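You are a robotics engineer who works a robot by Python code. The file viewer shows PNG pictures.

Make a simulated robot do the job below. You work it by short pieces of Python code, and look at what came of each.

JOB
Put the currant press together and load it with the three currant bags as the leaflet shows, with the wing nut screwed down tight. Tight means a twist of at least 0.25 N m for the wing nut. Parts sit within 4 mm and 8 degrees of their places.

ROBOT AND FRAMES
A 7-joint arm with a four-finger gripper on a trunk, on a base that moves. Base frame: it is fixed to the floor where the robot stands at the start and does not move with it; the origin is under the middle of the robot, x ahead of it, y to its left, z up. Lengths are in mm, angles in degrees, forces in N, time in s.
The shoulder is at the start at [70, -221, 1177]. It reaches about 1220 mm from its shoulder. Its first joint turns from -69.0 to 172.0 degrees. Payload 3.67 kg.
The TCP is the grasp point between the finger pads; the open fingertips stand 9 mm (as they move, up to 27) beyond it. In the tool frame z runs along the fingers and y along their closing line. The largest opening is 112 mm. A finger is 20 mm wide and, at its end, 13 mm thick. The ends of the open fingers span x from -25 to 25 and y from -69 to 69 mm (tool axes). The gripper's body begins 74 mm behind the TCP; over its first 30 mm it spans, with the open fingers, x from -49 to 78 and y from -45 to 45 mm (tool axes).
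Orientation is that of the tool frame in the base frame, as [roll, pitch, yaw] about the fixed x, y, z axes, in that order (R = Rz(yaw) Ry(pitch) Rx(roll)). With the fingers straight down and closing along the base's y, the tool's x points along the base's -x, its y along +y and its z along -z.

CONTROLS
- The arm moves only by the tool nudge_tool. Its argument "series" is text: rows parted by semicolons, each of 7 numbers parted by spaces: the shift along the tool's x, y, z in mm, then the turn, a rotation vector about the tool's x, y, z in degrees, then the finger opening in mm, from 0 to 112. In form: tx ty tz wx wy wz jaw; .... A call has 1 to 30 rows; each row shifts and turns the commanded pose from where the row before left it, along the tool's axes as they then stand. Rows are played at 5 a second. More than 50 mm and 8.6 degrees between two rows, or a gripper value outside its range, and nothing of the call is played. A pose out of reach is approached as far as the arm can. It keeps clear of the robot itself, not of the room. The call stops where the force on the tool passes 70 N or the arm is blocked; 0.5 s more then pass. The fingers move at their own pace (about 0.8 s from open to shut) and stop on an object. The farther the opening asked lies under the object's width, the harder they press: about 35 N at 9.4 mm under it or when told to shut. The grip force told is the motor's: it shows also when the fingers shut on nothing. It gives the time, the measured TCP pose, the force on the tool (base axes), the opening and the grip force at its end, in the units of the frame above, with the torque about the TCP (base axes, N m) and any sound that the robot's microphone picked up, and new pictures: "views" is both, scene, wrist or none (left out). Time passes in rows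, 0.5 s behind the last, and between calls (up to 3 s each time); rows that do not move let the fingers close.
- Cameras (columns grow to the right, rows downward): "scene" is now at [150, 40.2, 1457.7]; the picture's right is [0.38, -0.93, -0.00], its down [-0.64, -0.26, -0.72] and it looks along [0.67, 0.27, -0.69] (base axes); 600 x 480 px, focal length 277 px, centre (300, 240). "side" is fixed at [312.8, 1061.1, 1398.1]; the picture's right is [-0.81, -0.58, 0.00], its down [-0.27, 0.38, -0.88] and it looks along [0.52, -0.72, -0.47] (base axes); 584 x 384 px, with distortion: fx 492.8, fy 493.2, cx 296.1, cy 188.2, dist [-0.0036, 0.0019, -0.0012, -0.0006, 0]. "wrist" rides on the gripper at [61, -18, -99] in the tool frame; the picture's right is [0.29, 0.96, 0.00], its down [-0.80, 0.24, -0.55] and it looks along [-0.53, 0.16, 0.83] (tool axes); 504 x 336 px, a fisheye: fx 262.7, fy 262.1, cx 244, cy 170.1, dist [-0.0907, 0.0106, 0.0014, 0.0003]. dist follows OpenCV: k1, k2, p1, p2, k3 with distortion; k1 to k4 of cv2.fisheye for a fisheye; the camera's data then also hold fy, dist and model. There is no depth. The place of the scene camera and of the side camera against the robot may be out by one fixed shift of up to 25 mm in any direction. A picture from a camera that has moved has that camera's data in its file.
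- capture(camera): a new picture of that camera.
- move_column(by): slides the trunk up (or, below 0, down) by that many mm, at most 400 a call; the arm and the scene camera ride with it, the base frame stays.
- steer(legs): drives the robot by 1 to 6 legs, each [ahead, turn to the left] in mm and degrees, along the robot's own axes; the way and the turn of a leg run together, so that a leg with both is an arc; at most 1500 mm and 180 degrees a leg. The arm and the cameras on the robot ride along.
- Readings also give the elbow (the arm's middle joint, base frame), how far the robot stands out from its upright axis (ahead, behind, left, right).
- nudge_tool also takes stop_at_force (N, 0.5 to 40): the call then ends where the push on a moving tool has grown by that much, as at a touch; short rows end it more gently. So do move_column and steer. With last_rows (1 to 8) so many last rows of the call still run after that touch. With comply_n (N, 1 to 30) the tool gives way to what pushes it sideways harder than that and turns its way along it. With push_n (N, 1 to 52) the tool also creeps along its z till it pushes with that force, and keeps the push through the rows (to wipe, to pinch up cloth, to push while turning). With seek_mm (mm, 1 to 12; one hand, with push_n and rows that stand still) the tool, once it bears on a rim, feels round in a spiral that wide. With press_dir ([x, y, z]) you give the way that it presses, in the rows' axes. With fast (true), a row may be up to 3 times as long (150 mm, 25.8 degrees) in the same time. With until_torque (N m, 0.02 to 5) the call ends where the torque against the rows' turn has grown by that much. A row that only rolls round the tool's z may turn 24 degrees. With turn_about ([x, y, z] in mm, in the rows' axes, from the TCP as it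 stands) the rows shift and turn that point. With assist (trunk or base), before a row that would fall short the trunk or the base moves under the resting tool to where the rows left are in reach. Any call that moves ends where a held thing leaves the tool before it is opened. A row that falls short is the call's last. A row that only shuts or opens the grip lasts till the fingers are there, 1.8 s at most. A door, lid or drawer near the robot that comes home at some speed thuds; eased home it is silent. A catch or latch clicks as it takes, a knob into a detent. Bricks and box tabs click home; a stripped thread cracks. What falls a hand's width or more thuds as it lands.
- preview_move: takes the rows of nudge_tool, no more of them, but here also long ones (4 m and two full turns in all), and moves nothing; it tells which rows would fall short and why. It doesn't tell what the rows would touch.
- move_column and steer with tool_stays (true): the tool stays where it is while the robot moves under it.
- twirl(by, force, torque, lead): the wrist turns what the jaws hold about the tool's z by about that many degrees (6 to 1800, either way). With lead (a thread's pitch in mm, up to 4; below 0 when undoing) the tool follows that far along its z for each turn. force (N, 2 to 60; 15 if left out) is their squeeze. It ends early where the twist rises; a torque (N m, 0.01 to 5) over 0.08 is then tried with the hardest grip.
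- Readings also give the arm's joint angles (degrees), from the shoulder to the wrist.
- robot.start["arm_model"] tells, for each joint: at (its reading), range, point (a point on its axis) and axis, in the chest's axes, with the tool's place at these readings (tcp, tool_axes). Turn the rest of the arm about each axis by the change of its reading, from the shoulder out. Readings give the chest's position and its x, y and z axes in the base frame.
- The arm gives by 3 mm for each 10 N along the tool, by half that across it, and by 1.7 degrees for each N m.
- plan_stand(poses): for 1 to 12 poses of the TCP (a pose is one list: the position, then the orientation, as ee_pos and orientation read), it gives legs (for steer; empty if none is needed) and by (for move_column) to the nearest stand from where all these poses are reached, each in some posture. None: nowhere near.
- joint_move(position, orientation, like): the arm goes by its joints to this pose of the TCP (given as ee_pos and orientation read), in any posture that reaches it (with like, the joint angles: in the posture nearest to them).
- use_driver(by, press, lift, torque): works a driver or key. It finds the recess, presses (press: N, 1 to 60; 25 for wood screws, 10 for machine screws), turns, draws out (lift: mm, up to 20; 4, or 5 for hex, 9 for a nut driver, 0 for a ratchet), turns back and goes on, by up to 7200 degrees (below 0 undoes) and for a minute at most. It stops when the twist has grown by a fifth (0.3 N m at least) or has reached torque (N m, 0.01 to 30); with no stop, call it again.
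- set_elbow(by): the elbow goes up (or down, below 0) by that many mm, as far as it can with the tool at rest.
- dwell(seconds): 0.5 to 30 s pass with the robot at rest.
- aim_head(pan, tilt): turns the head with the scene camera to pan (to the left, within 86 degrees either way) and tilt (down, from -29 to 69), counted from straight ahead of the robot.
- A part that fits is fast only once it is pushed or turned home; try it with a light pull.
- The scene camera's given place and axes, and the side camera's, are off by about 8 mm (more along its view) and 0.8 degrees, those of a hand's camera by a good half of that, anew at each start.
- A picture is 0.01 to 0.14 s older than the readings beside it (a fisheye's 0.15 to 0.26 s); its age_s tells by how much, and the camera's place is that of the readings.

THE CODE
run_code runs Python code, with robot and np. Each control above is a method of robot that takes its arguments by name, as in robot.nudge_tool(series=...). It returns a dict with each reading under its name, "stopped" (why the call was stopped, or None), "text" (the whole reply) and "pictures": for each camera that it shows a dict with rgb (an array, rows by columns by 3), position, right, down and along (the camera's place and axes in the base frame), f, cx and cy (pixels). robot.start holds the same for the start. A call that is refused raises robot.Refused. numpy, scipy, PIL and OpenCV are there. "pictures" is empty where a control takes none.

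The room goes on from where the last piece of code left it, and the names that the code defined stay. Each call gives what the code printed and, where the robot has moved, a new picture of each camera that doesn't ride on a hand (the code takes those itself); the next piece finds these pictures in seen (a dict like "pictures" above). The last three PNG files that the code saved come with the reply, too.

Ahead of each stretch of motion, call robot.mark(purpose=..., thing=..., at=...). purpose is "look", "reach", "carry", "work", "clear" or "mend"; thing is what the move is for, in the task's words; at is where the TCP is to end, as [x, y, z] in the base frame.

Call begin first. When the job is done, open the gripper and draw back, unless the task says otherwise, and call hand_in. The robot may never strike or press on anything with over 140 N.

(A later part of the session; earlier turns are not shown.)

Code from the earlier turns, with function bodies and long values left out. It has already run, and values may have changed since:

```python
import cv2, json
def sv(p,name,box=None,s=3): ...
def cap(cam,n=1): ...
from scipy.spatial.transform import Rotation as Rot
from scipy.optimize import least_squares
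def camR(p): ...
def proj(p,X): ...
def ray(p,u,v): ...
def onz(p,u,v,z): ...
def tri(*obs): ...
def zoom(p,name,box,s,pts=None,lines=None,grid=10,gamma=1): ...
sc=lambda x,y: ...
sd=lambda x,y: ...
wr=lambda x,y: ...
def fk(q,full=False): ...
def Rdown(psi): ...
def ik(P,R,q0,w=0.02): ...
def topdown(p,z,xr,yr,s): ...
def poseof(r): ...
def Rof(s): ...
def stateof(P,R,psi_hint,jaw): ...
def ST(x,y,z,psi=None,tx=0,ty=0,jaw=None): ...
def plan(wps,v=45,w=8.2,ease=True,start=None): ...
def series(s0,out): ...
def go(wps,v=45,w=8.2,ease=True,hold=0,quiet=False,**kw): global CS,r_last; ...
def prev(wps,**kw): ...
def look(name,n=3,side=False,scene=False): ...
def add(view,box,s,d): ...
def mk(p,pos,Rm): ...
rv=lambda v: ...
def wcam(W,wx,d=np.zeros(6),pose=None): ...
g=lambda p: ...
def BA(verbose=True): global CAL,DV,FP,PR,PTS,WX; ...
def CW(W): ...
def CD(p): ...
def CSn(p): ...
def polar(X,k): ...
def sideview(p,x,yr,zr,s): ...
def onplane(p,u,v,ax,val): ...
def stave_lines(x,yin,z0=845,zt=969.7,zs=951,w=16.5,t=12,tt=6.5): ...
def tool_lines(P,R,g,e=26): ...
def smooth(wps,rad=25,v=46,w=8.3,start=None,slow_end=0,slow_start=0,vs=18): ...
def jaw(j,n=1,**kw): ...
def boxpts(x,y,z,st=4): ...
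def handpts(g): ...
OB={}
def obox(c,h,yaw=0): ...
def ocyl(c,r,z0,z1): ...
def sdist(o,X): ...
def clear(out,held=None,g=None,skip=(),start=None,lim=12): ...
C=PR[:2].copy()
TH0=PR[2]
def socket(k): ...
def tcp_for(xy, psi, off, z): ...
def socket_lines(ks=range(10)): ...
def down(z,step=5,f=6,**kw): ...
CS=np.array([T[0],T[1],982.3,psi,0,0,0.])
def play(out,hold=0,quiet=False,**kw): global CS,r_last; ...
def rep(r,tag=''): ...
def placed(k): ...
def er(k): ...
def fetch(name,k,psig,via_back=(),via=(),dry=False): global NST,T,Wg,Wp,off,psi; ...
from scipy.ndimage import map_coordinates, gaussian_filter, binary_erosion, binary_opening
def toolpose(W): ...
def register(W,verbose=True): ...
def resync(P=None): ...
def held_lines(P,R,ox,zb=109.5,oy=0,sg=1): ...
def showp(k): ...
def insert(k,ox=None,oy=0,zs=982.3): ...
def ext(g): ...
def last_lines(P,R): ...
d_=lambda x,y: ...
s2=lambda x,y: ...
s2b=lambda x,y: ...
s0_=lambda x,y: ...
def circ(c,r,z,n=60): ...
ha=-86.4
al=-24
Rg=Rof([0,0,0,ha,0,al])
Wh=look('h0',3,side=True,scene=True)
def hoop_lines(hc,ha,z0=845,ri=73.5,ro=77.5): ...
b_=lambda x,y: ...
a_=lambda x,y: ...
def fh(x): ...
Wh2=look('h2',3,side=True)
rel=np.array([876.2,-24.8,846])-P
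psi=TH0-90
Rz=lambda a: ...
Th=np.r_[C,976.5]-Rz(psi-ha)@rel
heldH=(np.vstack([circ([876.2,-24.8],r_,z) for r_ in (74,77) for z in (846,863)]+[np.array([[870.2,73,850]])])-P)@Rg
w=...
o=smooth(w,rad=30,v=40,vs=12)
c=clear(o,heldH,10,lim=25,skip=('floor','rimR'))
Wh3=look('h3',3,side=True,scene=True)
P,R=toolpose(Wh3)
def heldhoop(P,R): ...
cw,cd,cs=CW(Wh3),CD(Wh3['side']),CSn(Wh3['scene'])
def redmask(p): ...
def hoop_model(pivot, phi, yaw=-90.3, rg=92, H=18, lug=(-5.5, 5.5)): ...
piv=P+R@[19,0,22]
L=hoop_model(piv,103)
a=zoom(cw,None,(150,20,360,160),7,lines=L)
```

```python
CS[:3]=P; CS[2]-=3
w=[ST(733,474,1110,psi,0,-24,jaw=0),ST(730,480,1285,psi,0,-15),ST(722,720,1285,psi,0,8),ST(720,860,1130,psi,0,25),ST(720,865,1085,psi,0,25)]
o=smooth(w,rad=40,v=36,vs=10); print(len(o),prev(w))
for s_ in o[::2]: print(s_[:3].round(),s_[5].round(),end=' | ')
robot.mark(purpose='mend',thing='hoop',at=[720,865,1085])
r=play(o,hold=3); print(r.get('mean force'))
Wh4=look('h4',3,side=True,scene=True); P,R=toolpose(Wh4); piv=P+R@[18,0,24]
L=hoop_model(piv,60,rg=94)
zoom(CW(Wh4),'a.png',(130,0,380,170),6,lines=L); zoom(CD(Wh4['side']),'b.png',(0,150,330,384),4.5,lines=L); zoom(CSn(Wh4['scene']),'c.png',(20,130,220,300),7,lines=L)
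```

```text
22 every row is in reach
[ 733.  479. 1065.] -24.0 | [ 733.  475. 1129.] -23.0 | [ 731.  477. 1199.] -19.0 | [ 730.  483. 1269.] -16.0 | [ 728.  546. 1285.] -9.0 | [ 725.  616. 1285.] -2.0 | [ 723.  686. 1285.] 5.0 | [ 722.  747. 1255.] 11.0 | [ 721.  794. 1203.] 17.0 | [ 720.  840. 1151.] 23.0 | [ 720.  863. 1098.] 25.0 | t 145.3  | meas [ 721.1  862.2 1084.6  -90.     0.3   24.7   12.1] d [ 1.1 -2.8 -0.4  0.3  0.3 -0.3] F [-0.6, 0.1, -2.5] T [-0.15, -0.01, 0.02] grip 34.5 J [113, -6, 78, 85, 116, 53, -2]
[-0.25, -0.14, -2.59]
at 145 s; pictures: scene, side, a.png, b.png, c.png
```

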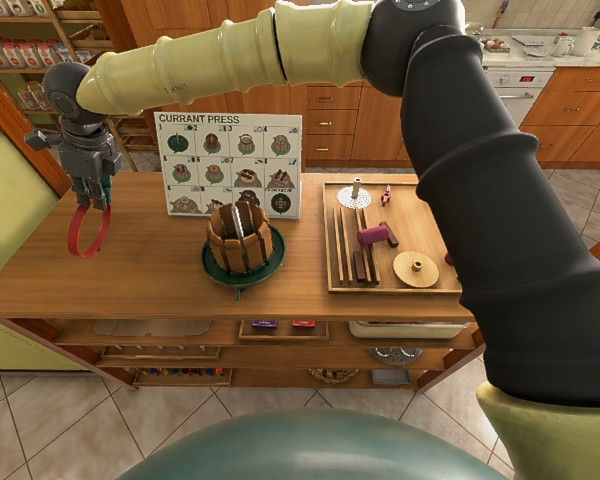

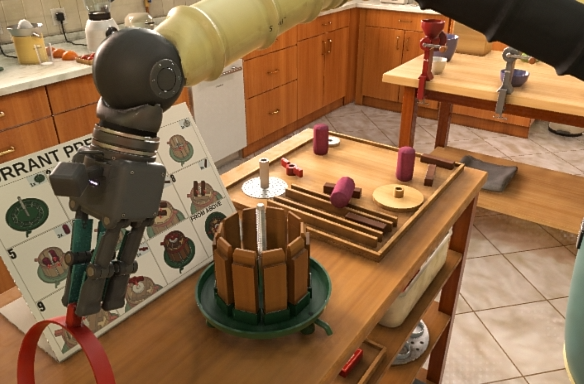

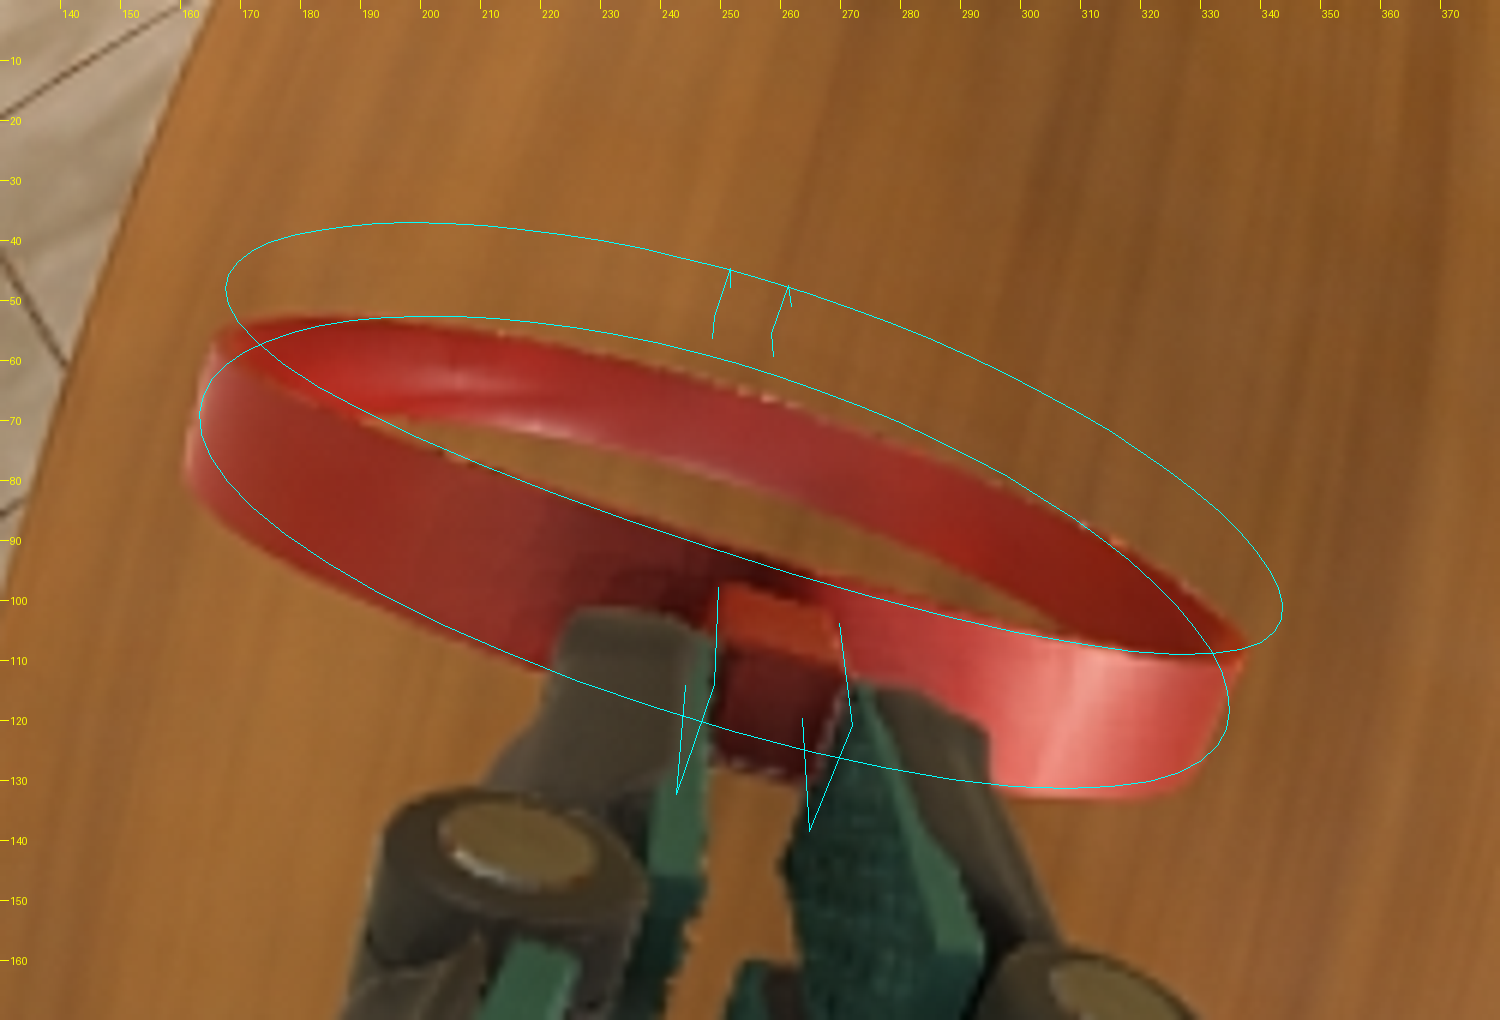

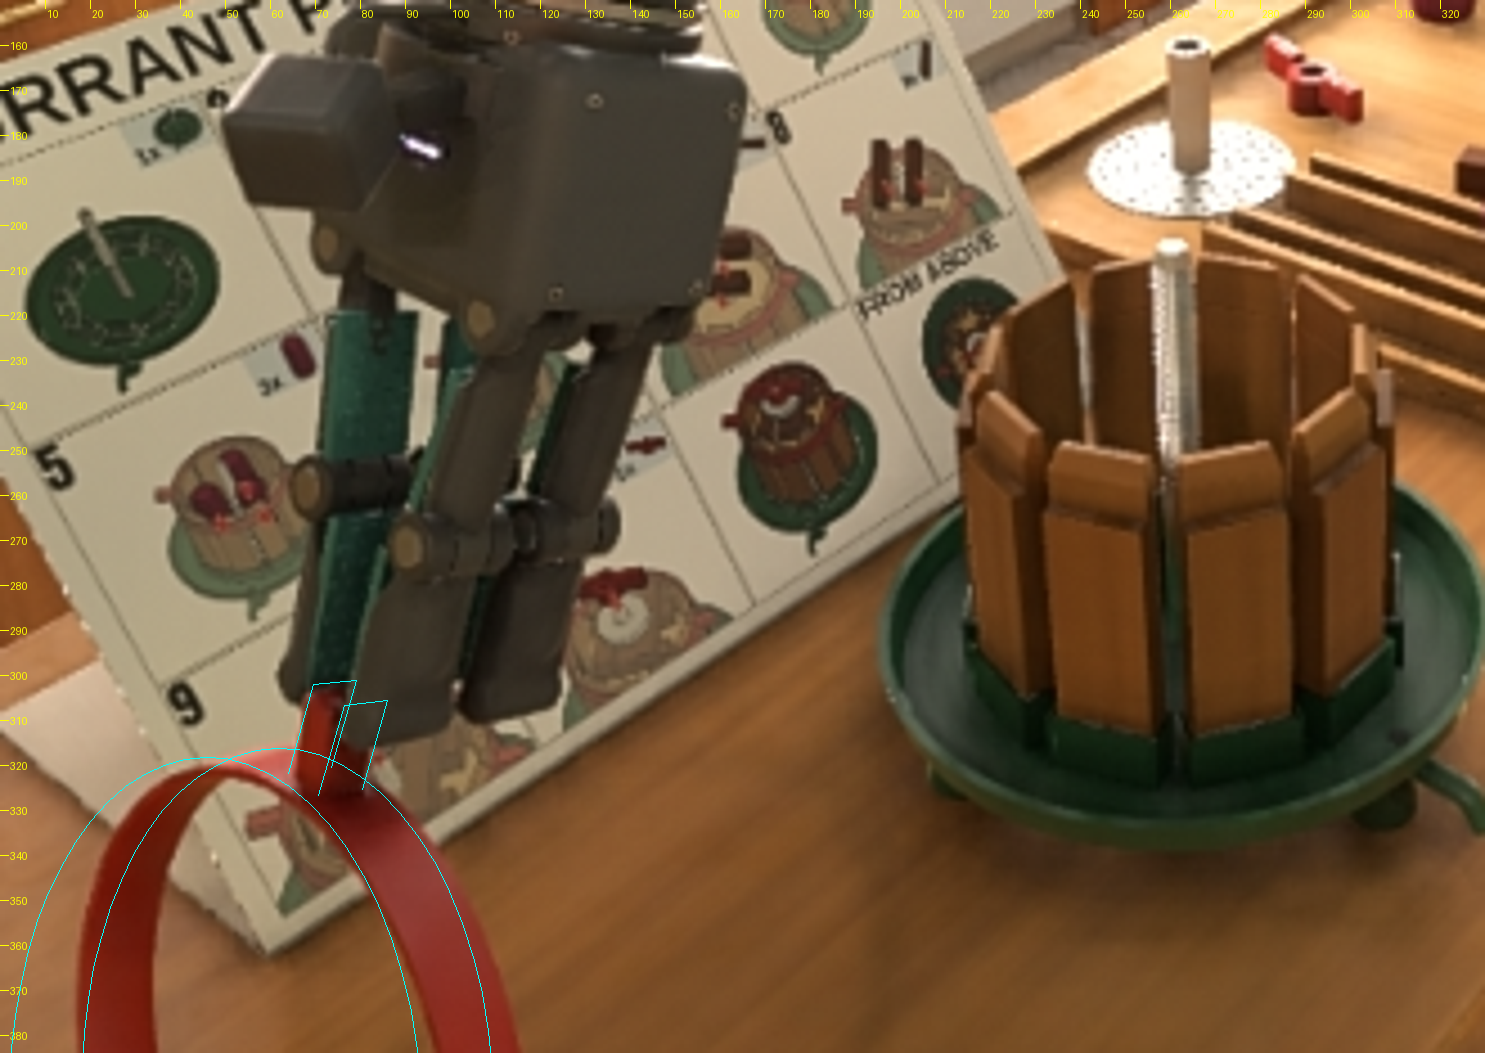

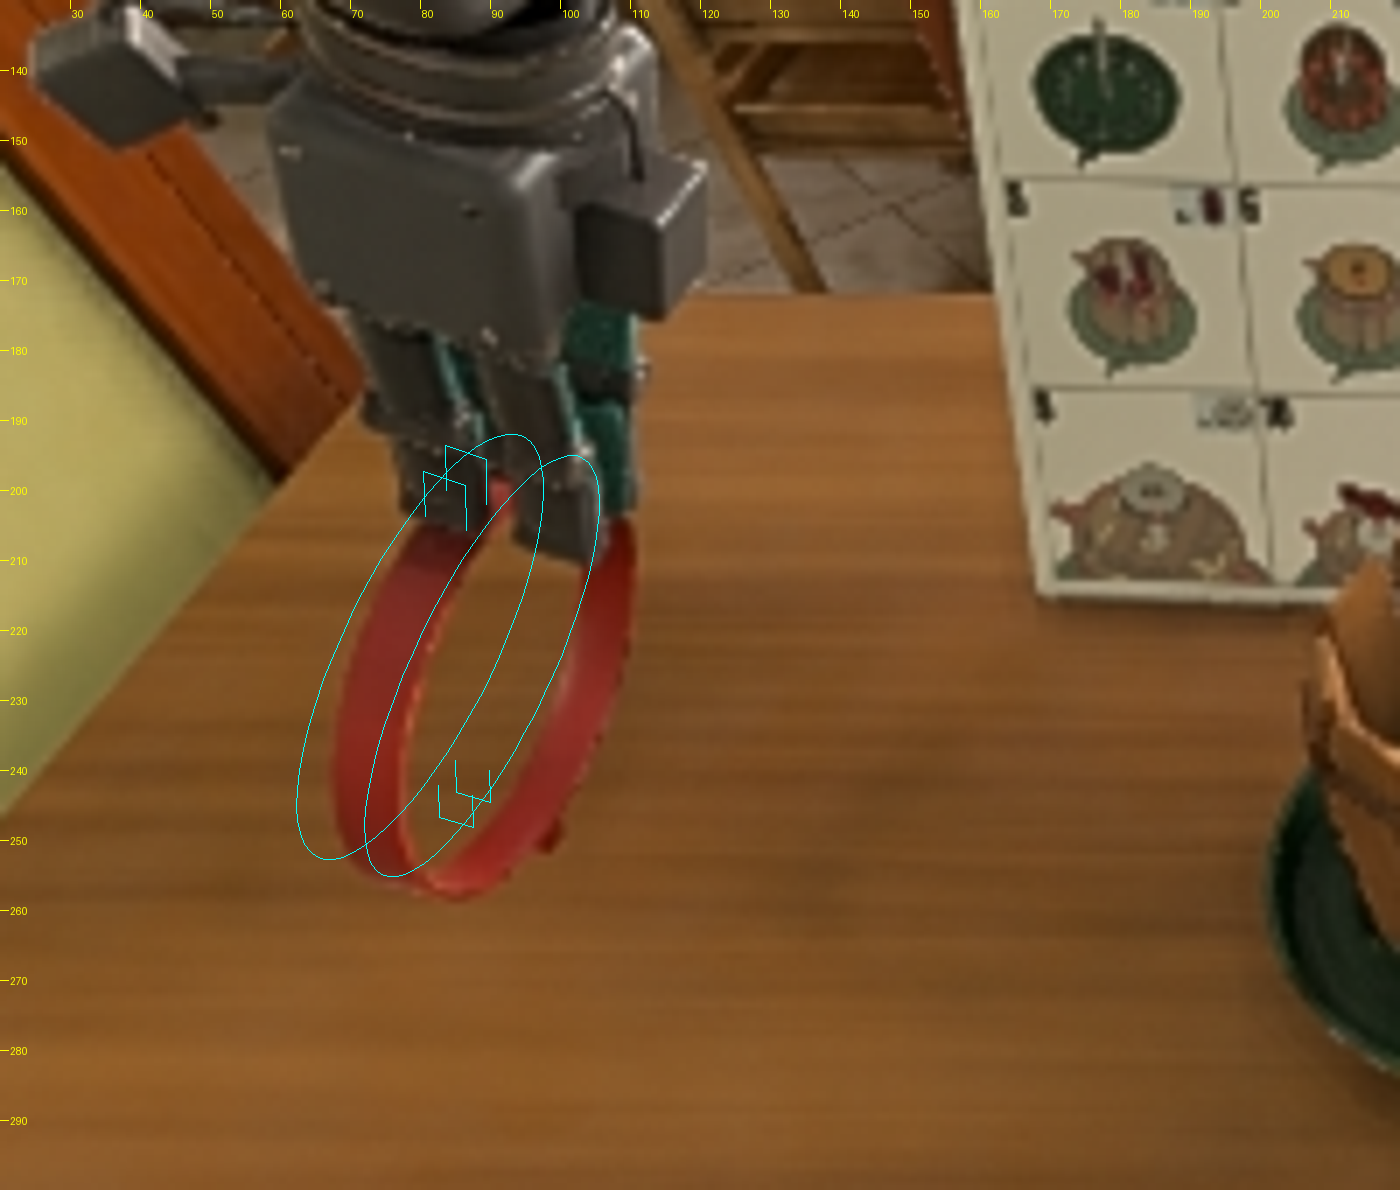

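```python
cs=CSn(Wh4['scene']); cw=CW(Wh4)
print('far lug',onplane(cs,20+548/7,130+845/7,0,721), 'pivot',piv)
print('table',tri((CAL['W4b'],*proj(CAL['W4b'],onz(CAL['W4'] if 'W4' in CAL else CAL['W4b'],448.8,210.5,840))[0]),s2b(1505,988),(CAL['S0'],447.5,340),(CAL['D'],180+1535/5,110+312/5)))
print('table BR',tri(s2(1032,47),s0_(1352,255),d_(517,92)))
L=hoop_model(piv,68.5,rg=94); zoom(cs,'c.png',(50,180,130,270),10,lines=L); zoom(cw,'a.png',(150,30,350,150),5,lines=L)
print(L[-1])
```

```text
far lug [721.   965.43 884.7 ] pivot [ 720.82  889.5  1071.33]
table (array([ 581.07, -170.62,  835.86]), [[1.4, -1.0], [-0.2, 0.3], [-1.4, 0.6], [0.9, -0.5]])
table BR (array([1152.58, -168.2 ,  833.59]), [[0.2, 0.3], [-0.1, 0.0], [-0.2, -0.2]])
[[ 714.82  890.8  1053.13]
 [ 714.78  882.95 1073.04]
 [ 714.84  893.19 1077.07]
 [ 714.88  901.03 1057.16]]
at 145 s; pictures: c.png, a.png
```

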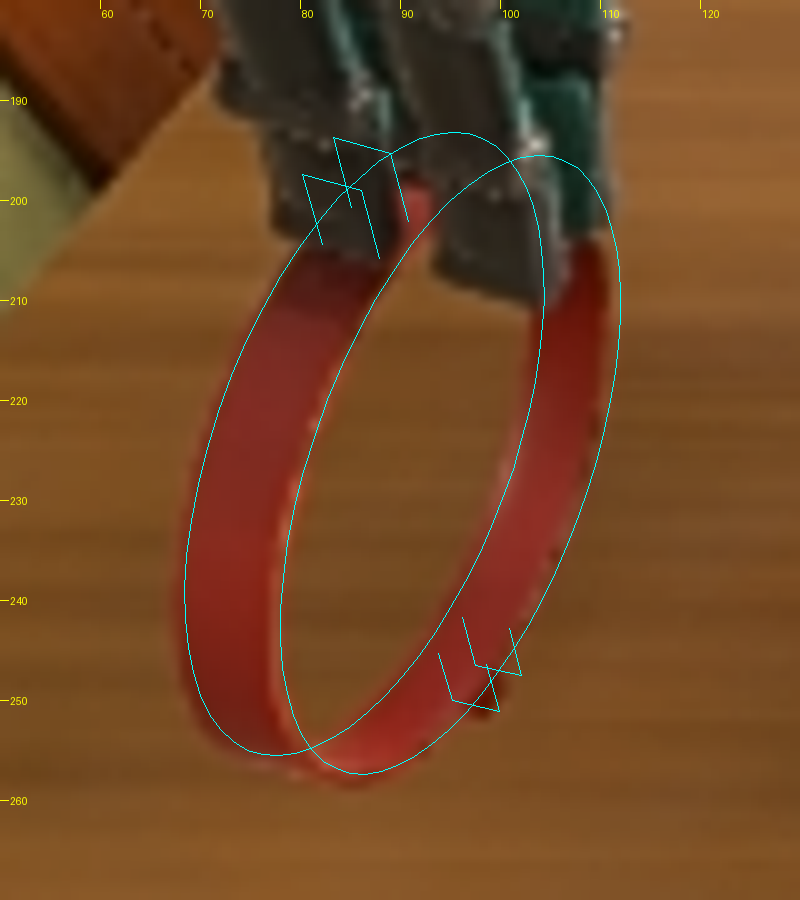

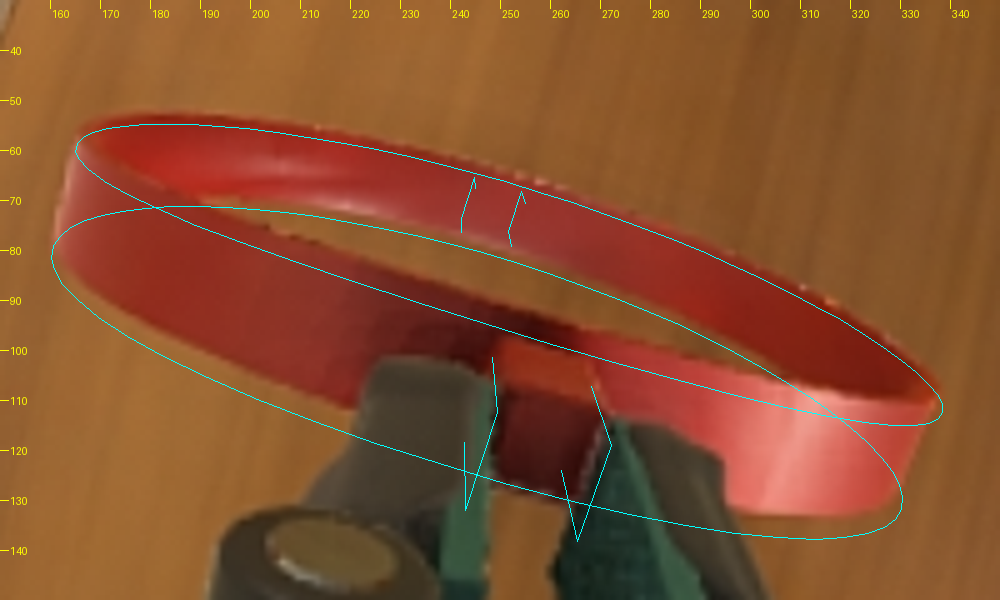

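```python
CS[:3]=P
pt=np.array([21,0,24.5]); piv=P+R@pt; F=np.array([piv[0],962,837.]); Lh=np.hypot(962-piv[1],piv[2]-888); ph0=np.degrees(np.arctan2(piv[2]-888,962-piv[1])); print(piv,Lh,ph0)
def st_piv(p,ty): s_=np.r_[0,0,0,psi,0,ty,0]; s_[:3]=p-Rof(s_)@pt; return s_
out=[st_piv(piv-[0,0,dz],25) for dz in (15,30,42,50)]
for f in np.linspace(0,1,15)[1:]:
    ph=np.radians(ph0+(7-ph0)*f); out.append(st_piv(F+[0,-Lh*np.cos(ph)-10*min(1,f*2.5),(Lh-1)*np.sin(ph)],25-22*f))
robot.mark(purpose='mend',thing='hoop',at=list(out[-1][:3]-[0,0,14]))
r=play(out,hold=1)
Wh5=look('h5',3,side=True,scene=True)
zoom(CW(Wh5),'a.png',(60,0,480,220),3.5); zoom(CD(Wh5['side']),'b.png',(0,220,330,384),4.5); zoom(CSn(Wh5['scene']),'c.png',(60,190,220,300),8)
```

```text
[ 720.82  892.44 1072.14] 196.83823487072615 69.30446075966871
t 149.3  | meas [720.3 734.9 883.5 -90.2   0.1   2.9  12.1] d [-0.4  0.5 -0.7  0.1  0.1 -0.1] F [-0.1, 0.8, -0.6] T [-0.02, 0.01, -0.03] grip 34.6 J [109, -7, 62, 92, 111, 57, 0]
at 149 s; pictures: scene, side, a.png, b.png, c.png
```

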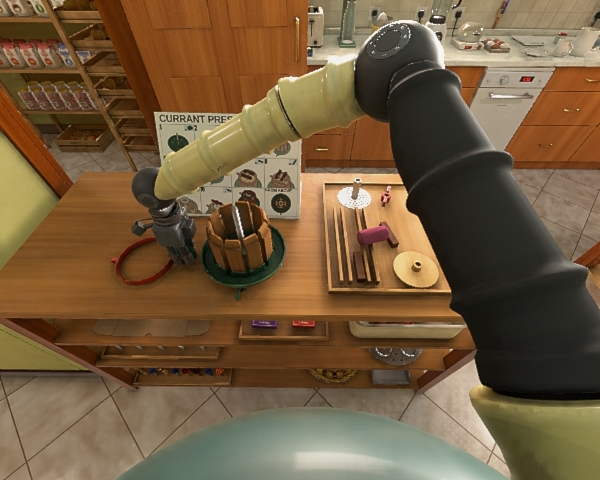

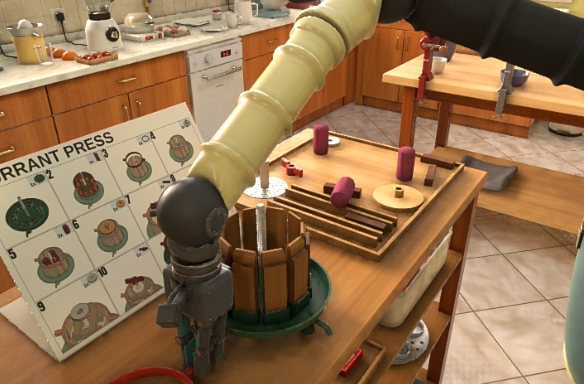

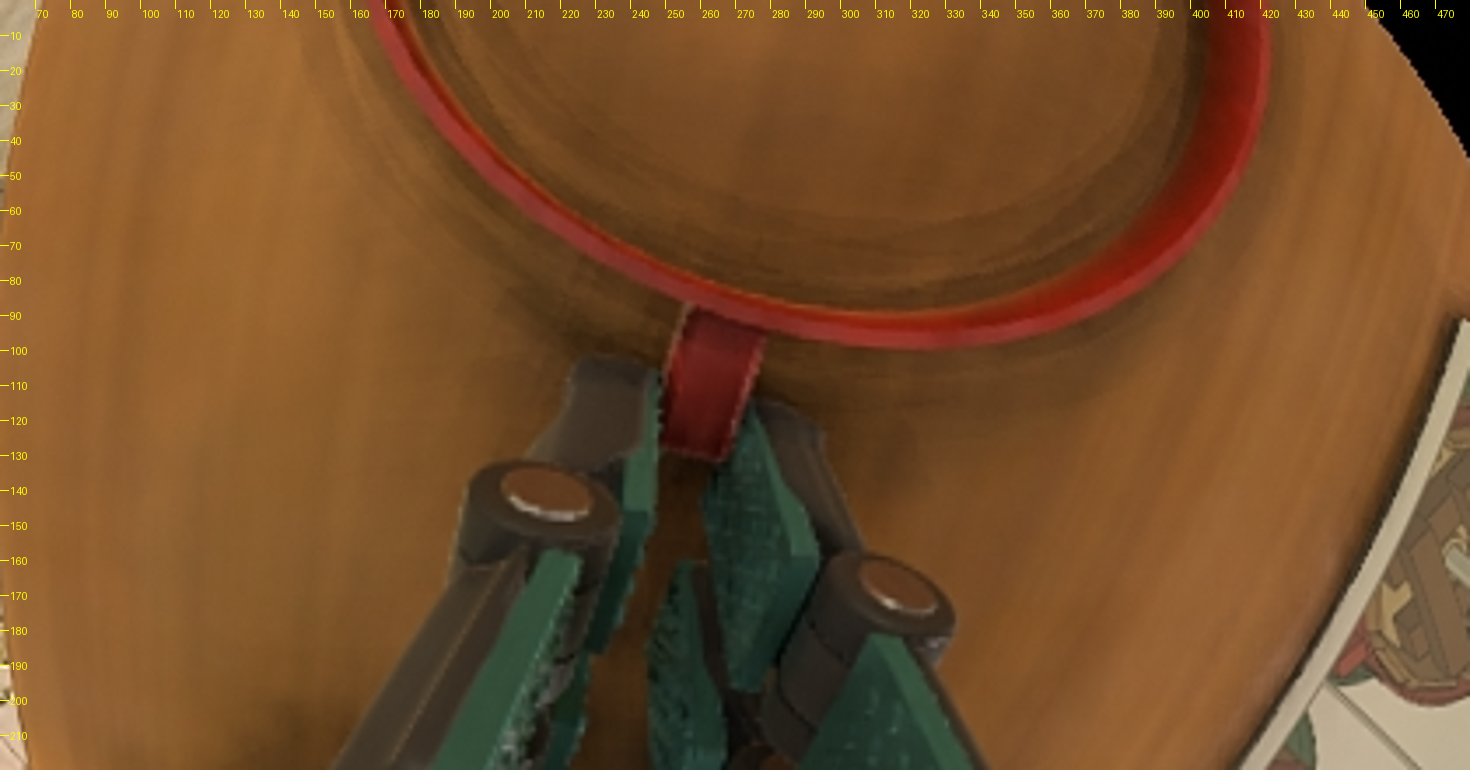

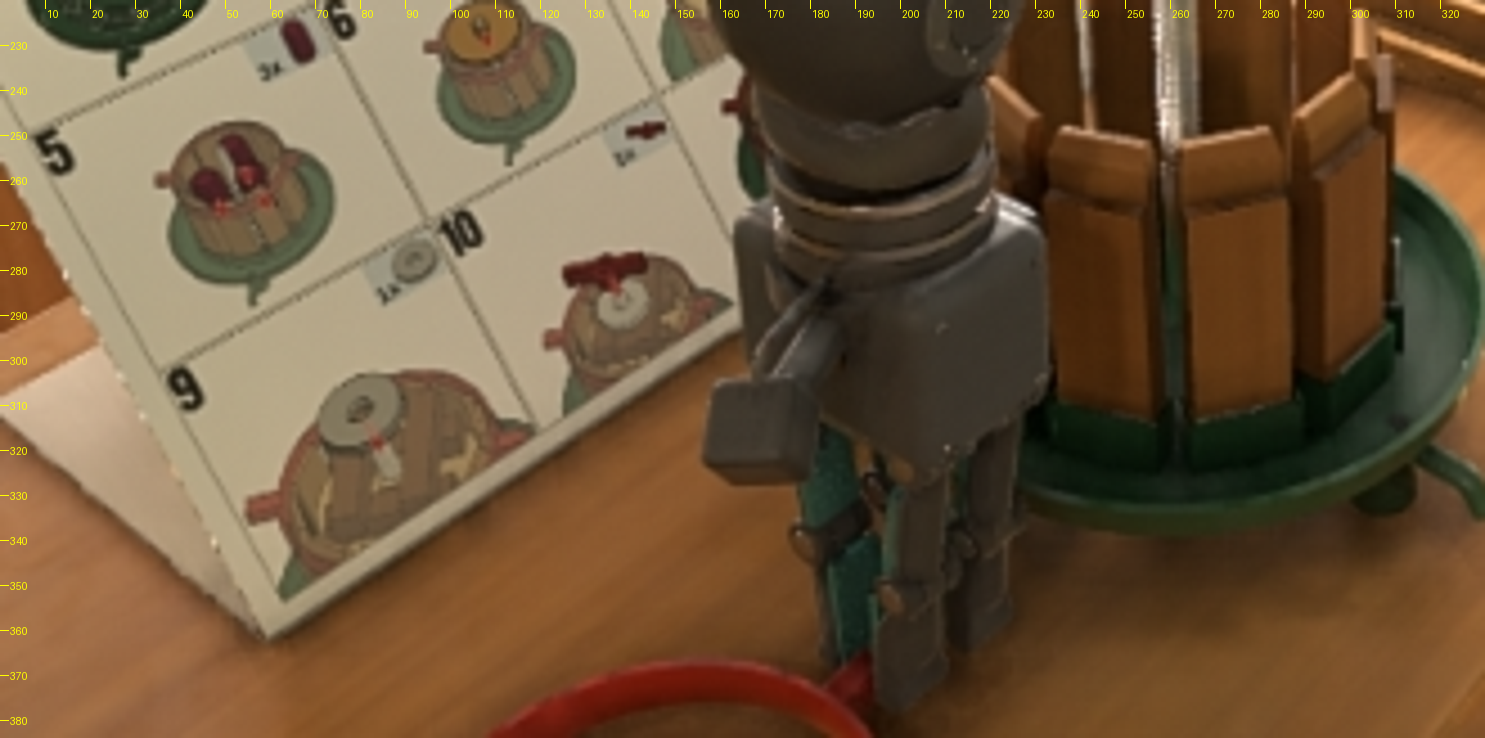

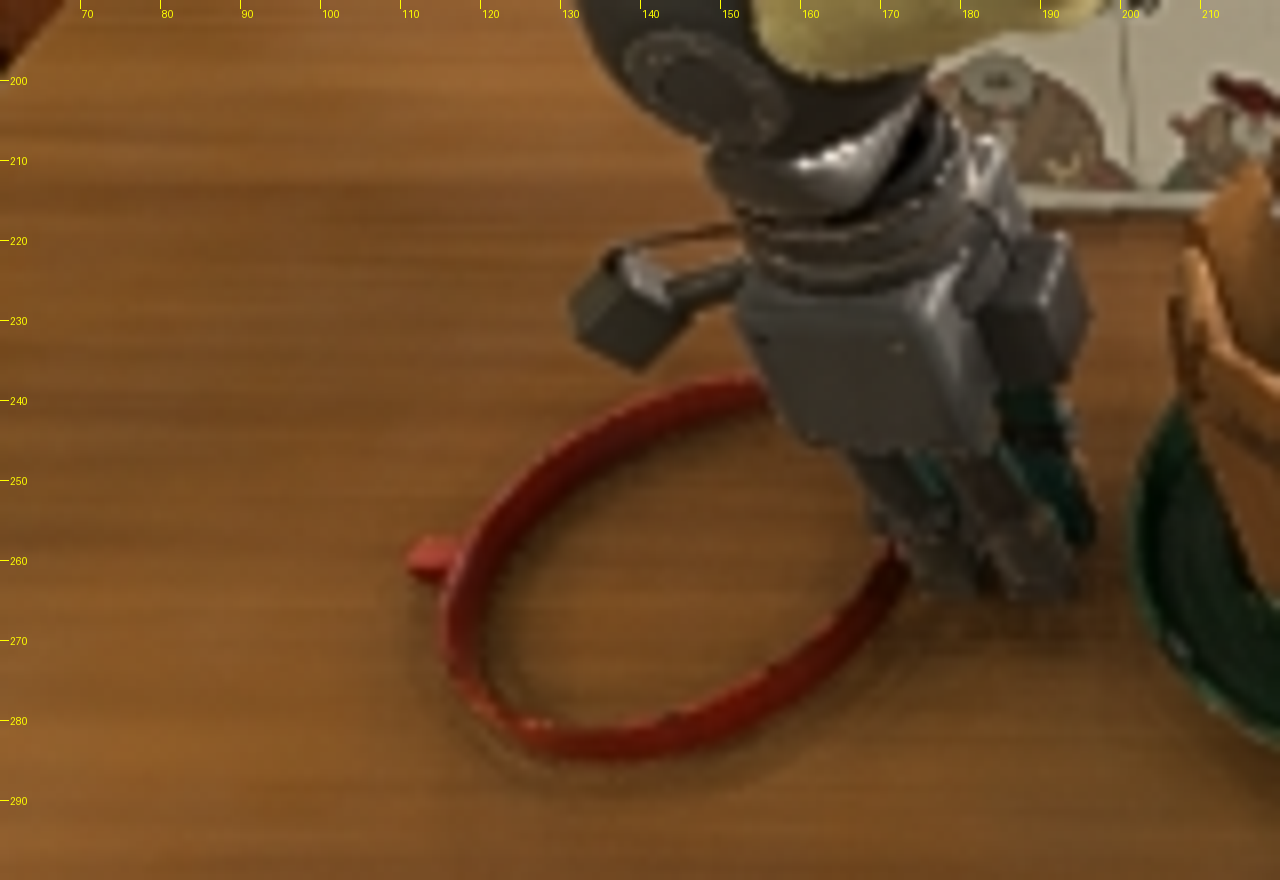

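```python
r=down(CS[2]-20,step=4,f=3.5)
P,R=poseof(r); print('tip low z',(P+R@[-24.7,0,27])[2])
resync(); jaw(26,quiet=True)
hc=np.array([720.5,851.]); 
w=[ST(CS[0],CS[1],935,psi,0,1,jaw=26),ST(hc[0]+73,hc[1],935,psi,0,0,jaw=28),ST(hc[0]+73,hc[1],905,psi,0,0,jaw=28)]
robot.mark(purpose='mend',thing='hoop',at=[hc[0]+73,hc[1],870])
r=play(smooth(w,rad=18),hold=1)
Wh6=look('h6',3,side=True,scene=True)
L=hoop_lines(hc,-90.3,z0=837,ri=74.2,ro=76.6)
zoom(CW(Wh6),'a.png',(0,0,400,280),3.8,lines=L); zoom(CSn(Wh6['scene']),'c.png',(60,190,220,300),8,lines=L)
```

```text
t 150.8 stopped in row 5: the force on the tool changed by as much a | meas [720.7 733.9 872.1 -90.2   0.1   2.9  12.1] d [-0.  -0.5  0.   0.1  0.1 -0.1] F [0.4, -1.4, 1.2] T [0.06, -0.02, -0.08] grip 35.2 J [108, -7, 61, 92, 110, 57, 0]
tip low z 843.8849728068091
t 153.4  | meas [794.4 853.4 906.8 -90.2   0.2   0.1  27.2] d [0.9 2.4 1.8 0.1 0.2 0.1] F [-0.9, 0.3, -0.5] T [0.0, 0.01, 0.03] grip 0.0 J [103, -20, 65, 63, 116, 70, -12]
at 153 s; pictures: scene, side, a.png, c.png
```

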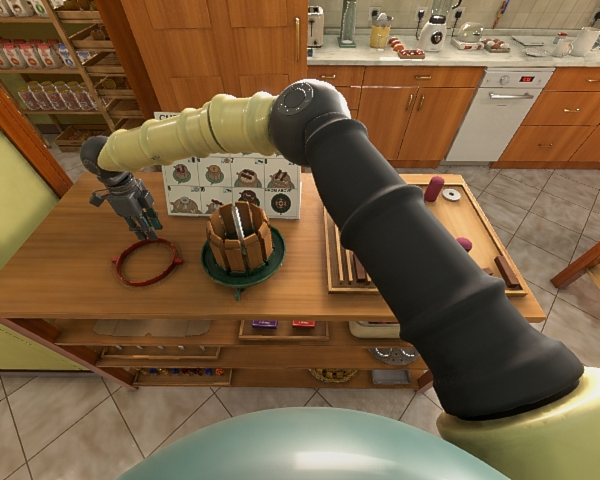

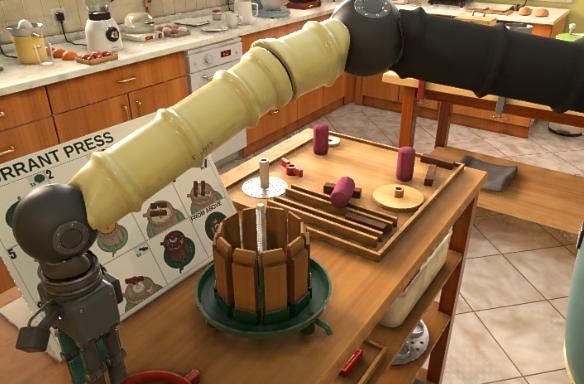

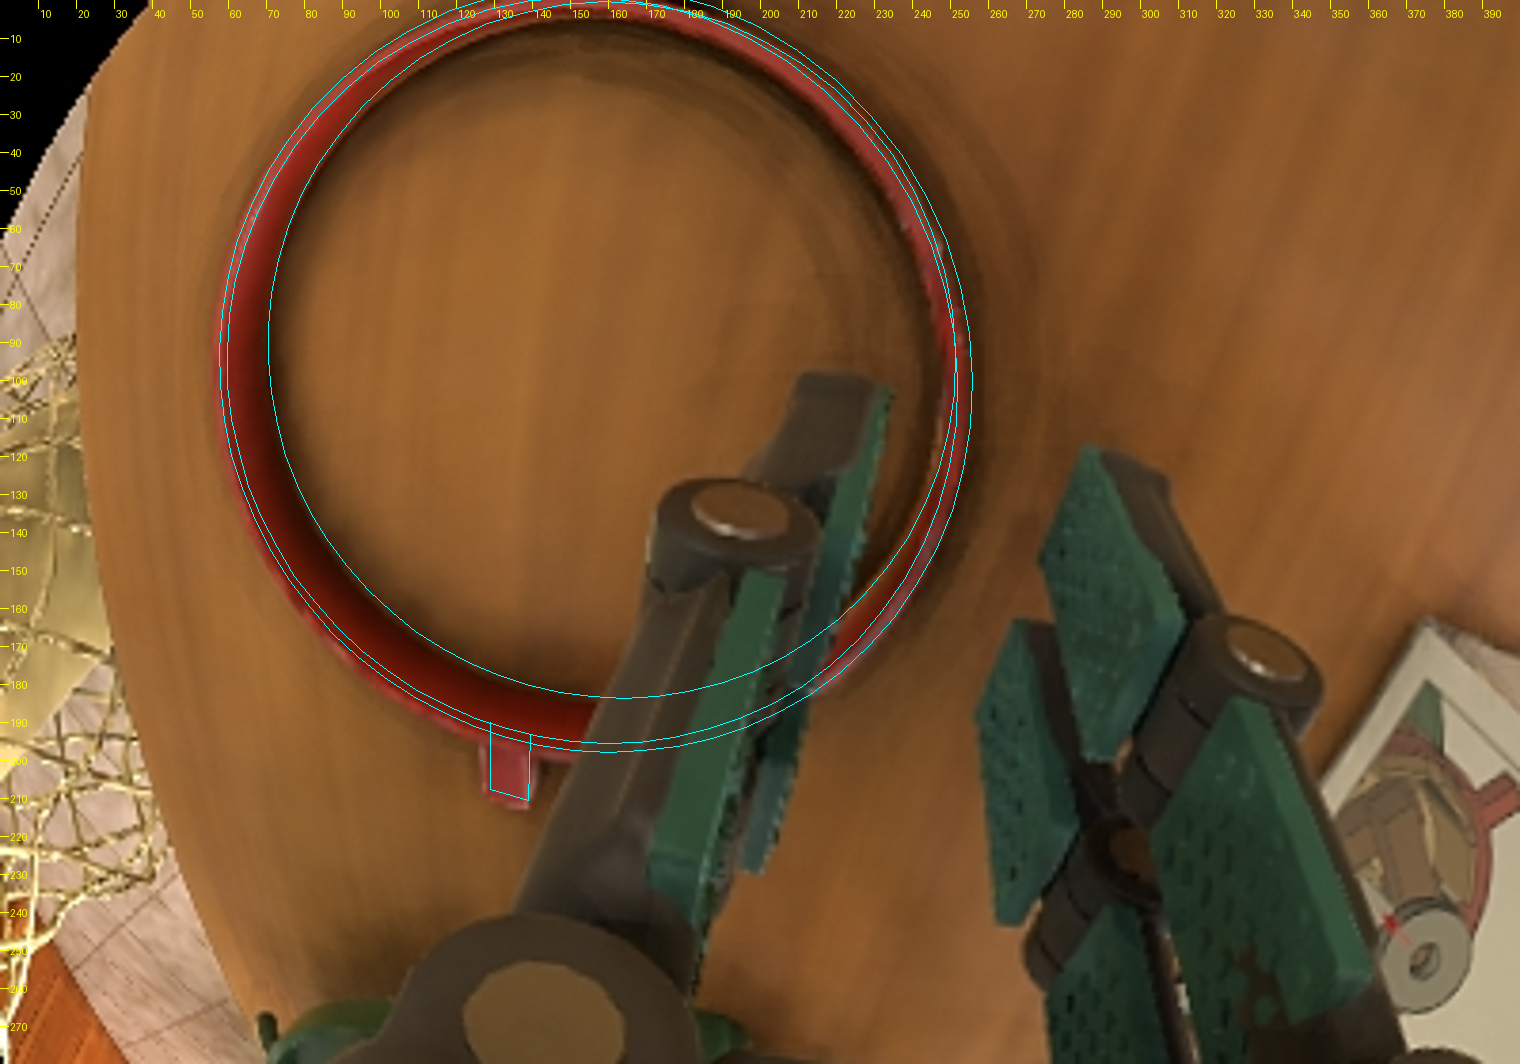

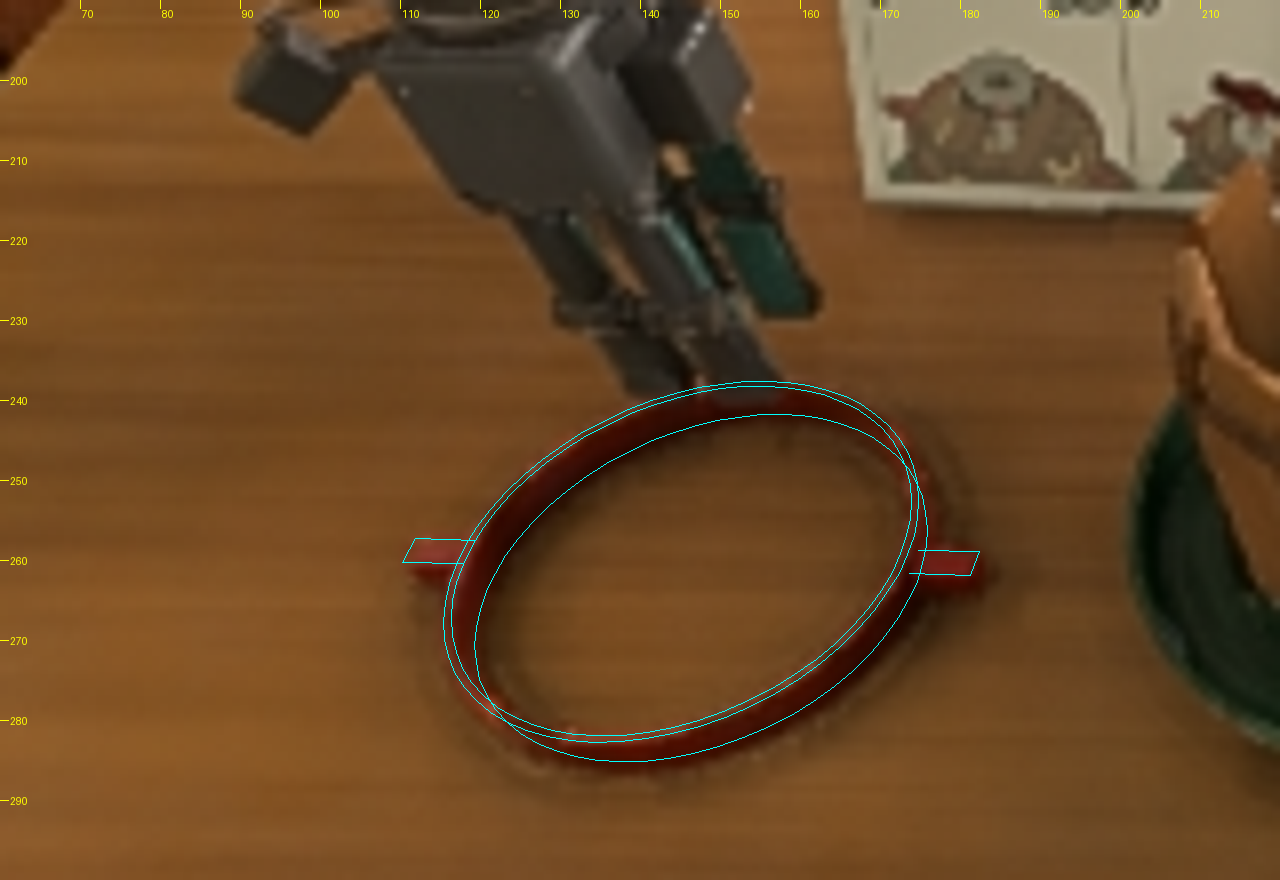

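```python
def sil(p,c_img,rmin,rmax,angs,thr):
    a=gaussian_filter(p['rgb'].astype(float),(.5,.5,0)); rho=(a[...,0]+8)/(a[...,1]+8); res=[]
    for an in angs:
        d=np.array([np.cos(an),np.sin(an)]); rr=np.arange(rmin,rmax,.1); q=c_img+rr[:,None]*d-.5
        if q.min()<0: continue
        v=map_coordinates(rho,[q[:,1],q[:,0]],order=1); pk=v.max(); bg=np.median(np.r_[v[:30],v[-30:]])
        if pk<thr: continue
        m=np.where(v>bg+.35*min(pk-bg,1.0))[0]; res.append((an,rr[m[0]],rr[m[-1]]))
    return np.array(res)
def silmodel(p,c_img,an,circs):
    o=[]
    for c_ in circs:
        uv=proj(p,c_)-c_img; a=np.arctan2(uv[:,1],uv[:,0]); o.append(np.interp(an,a,np.hypot(*uv.T),period=2*np.pi))
    return np.min(o,0),np.max(o,0)
cw=CW(Wh6); cs=CSn(Wh6['scene']); c1=np.array([156,98.]); c2=np.array([145,261.])
s1=sil(cw,c1,70,120,np.radians(np.r_[np.arange(115,245,4),np.arange(-60,30,4)]),2.0); s2_=sil(cs,c2,12,42,np.radians(np.r_[np.arange(25,160,6),np.arange(205,250,6),np.arange(-45,-20,6)]),2.0)
def fh(x):
    c=x[:2]; ri,ro,zb,zt=x[2:6]; res=[]
    for p,ci,s_,dd,wt in ((cw,c1,s1,np.zeros(2),1),(cs,c2,s2_,x[6:8],1)):
        a,b=silmodel(p,ci,s_[:,0],[circ(c+dd,r_,z,120) for r_ in (ri,ro) for z in (zb,zt)]); res+=[(a-s_[:,1])*wt,(b-s_[:,2])*wt]
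    return np.concatenate(res+[x[6:8]*.5,[(zb-837.5)*.5]])
s=least_squares(fh,[719,850,73.5,77,837,855,0,0],loss='soft_l1'); print(s.x,np.std(s.fun),len(s1),len(s2_)); HH=s.x
zoom(cw,'a.png',(40,0,280,230),6,lines=[circ(HH,r_,z) for r_ in HH[2:4] for z in HH[4:6]])
print(toolpose(Wh6)[0], onz(cw,505/3.8,805/3.8,HH[5]-3))
```

```text
[720.12 848.38  72.74  77.33 837.43 854.26  -1.82  -0.01] 0.8742582096094715 51 36
[793.93 853.34 906.  ] [719.53 751.18 851.26]
at 153 s; pictures: a.png
```

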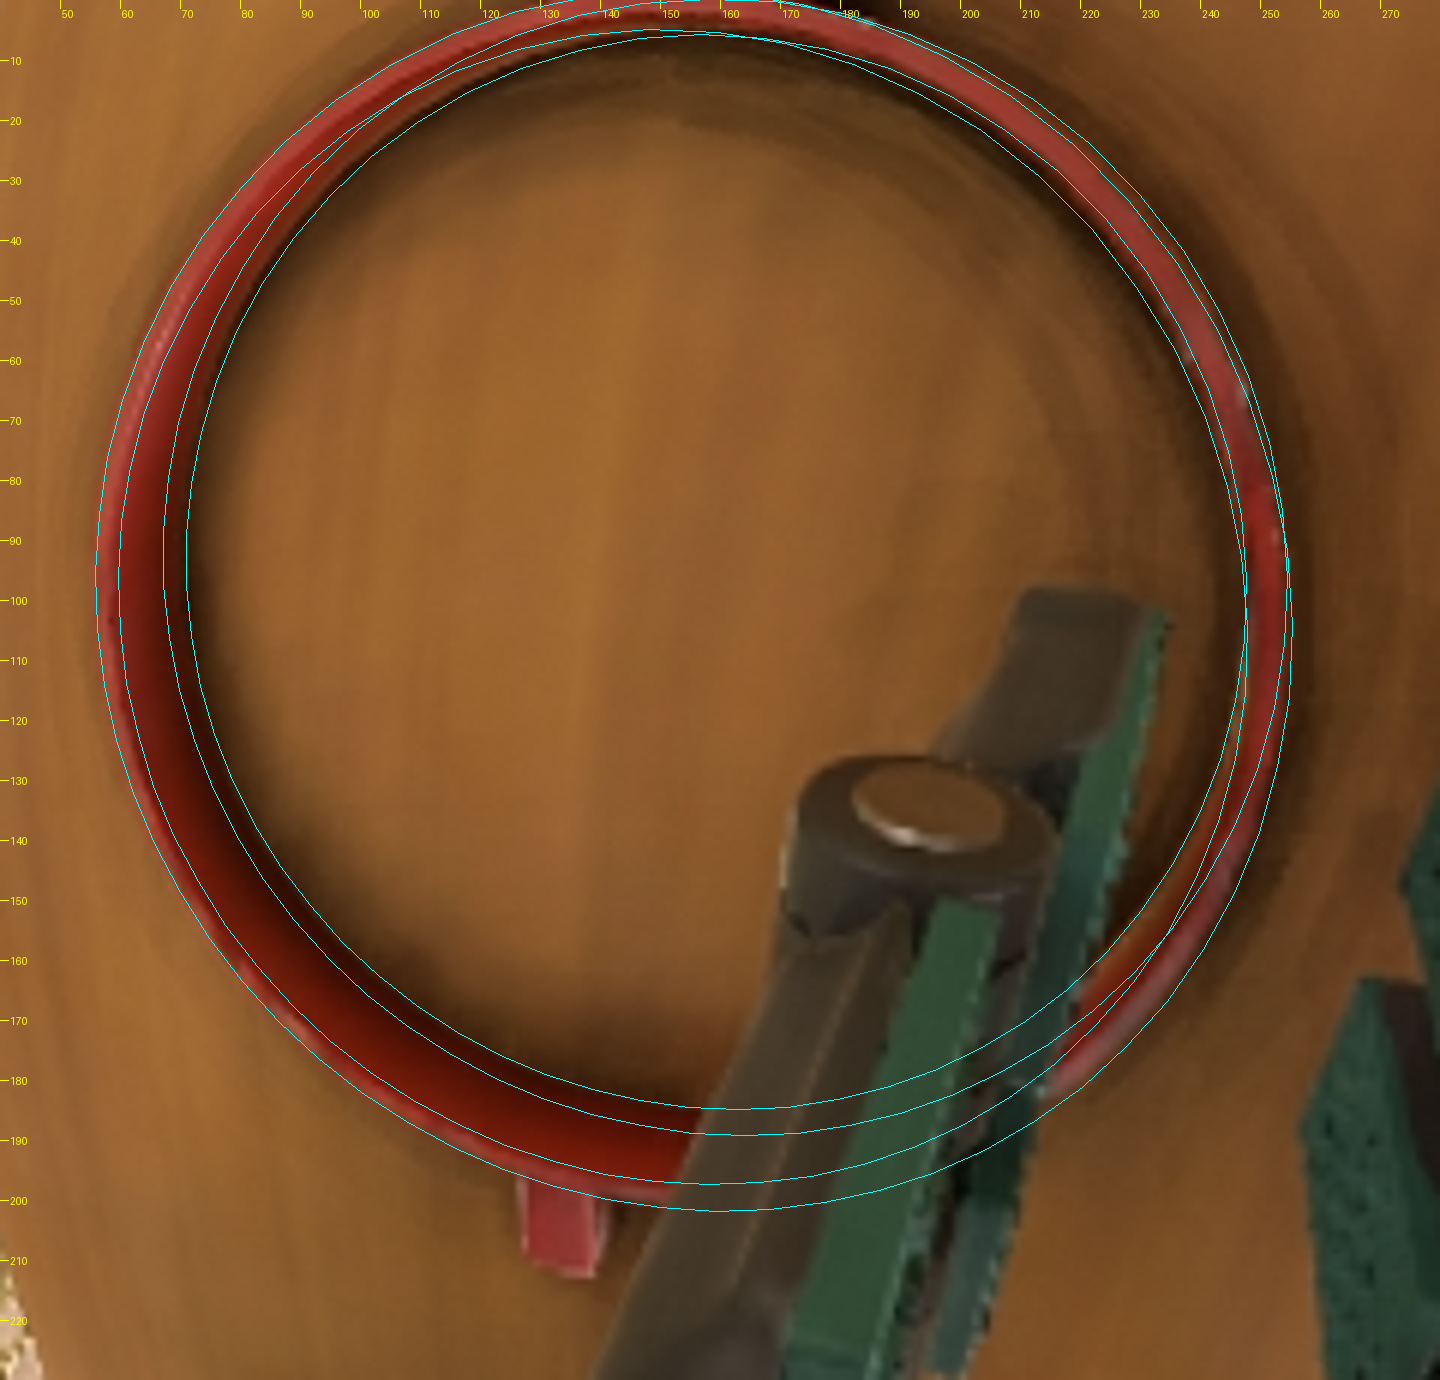

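```python
CS[:3]=toolpose(Wh6)[0]
G=np.array([HH[0]+72.8,HH[1]-.4,HH[5]-11.5+27]); print(G)
r=play([np.r_[G[:2],z,CS[3:6],26] for z in (895,882,874,G[2])],hold=1)
P,R=poseof(r)
r=jaw(0,n=2); Wh7=look('h7',2); Pg,Rg=toolpose(Wh7); print(Pg)
robot.mark(purpose='carry',thing='hoop',at=[C[0]+72.8,C[1],1024])
r=play([CS+[0,0,dz,0,0,0,0] for dz in (5,12,20,25)],hold=3); print(r.get('mean force'))
Wh8=look('h8',3,side=True,scene=True); P,R=toolpose(Wh8)
relT=Rg.T@(np.r_[HH[:2],838.3]-Pg); print(relT)
def hoopT(P,R,relT): 
    return [(np.array(l)*[1,1,-1]+relT)@R.T+P for l in [circ([0,0],r_,z) for r_,z in ((73.3,0),(73.3,16),(76.8,16))]]
zoom(CW(Wh8),'a.png',(0,0,330,240),4.5,lines=hoopT(P,R,relT)); zoom(CSn(Wh8['scene']),'c.png',(80,200,200,300),10,lines=hoopT(P,R,relT))
```

```text
[792.92 847.98 869.76]
t 154.5  | meas [793.9 844.9 869.5 -90.2   0.2   0.2  25.6] d [ 1.  -3.1 -0.3  0.1  0.2  0.2] F [-0.8, 0.3, 0.3] T [0.02, 0.01, 0.0] grip 0.1 J [101, -20, 63, 64, 115, 68, -12]
t 155.2  | meas [793.4 844.9 869.3 -90.1   0.2   0.1   7.7] d [ 0.5 -3.1 -0.5  0.2  0.2  0.1] F [-0.8, 0.3, -0.6] T [0.14, 0.0, 0.0] grip 34.6 J [101, -20, 63, 64, 115, 68, -12]
[792.68 845.74 868.63]
t 156.7  | meas [793.7 846.1 893.  -90.2  -0.1  -0.    7.7] d [ 0.8 -1.9 -1.8  0.1 -0.1 -0. ] F [1.1, 0.2, -2.9] T [-0.02, -0.2, 0.06] grip 34.8 J [103, -20, 64, 64, 116, 69, -12]
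[-0.13, -0.26, -2.5]
[  2.37 -72.52  30.46]
at 157 s; pictures: scene, side, a.png, c.png
```

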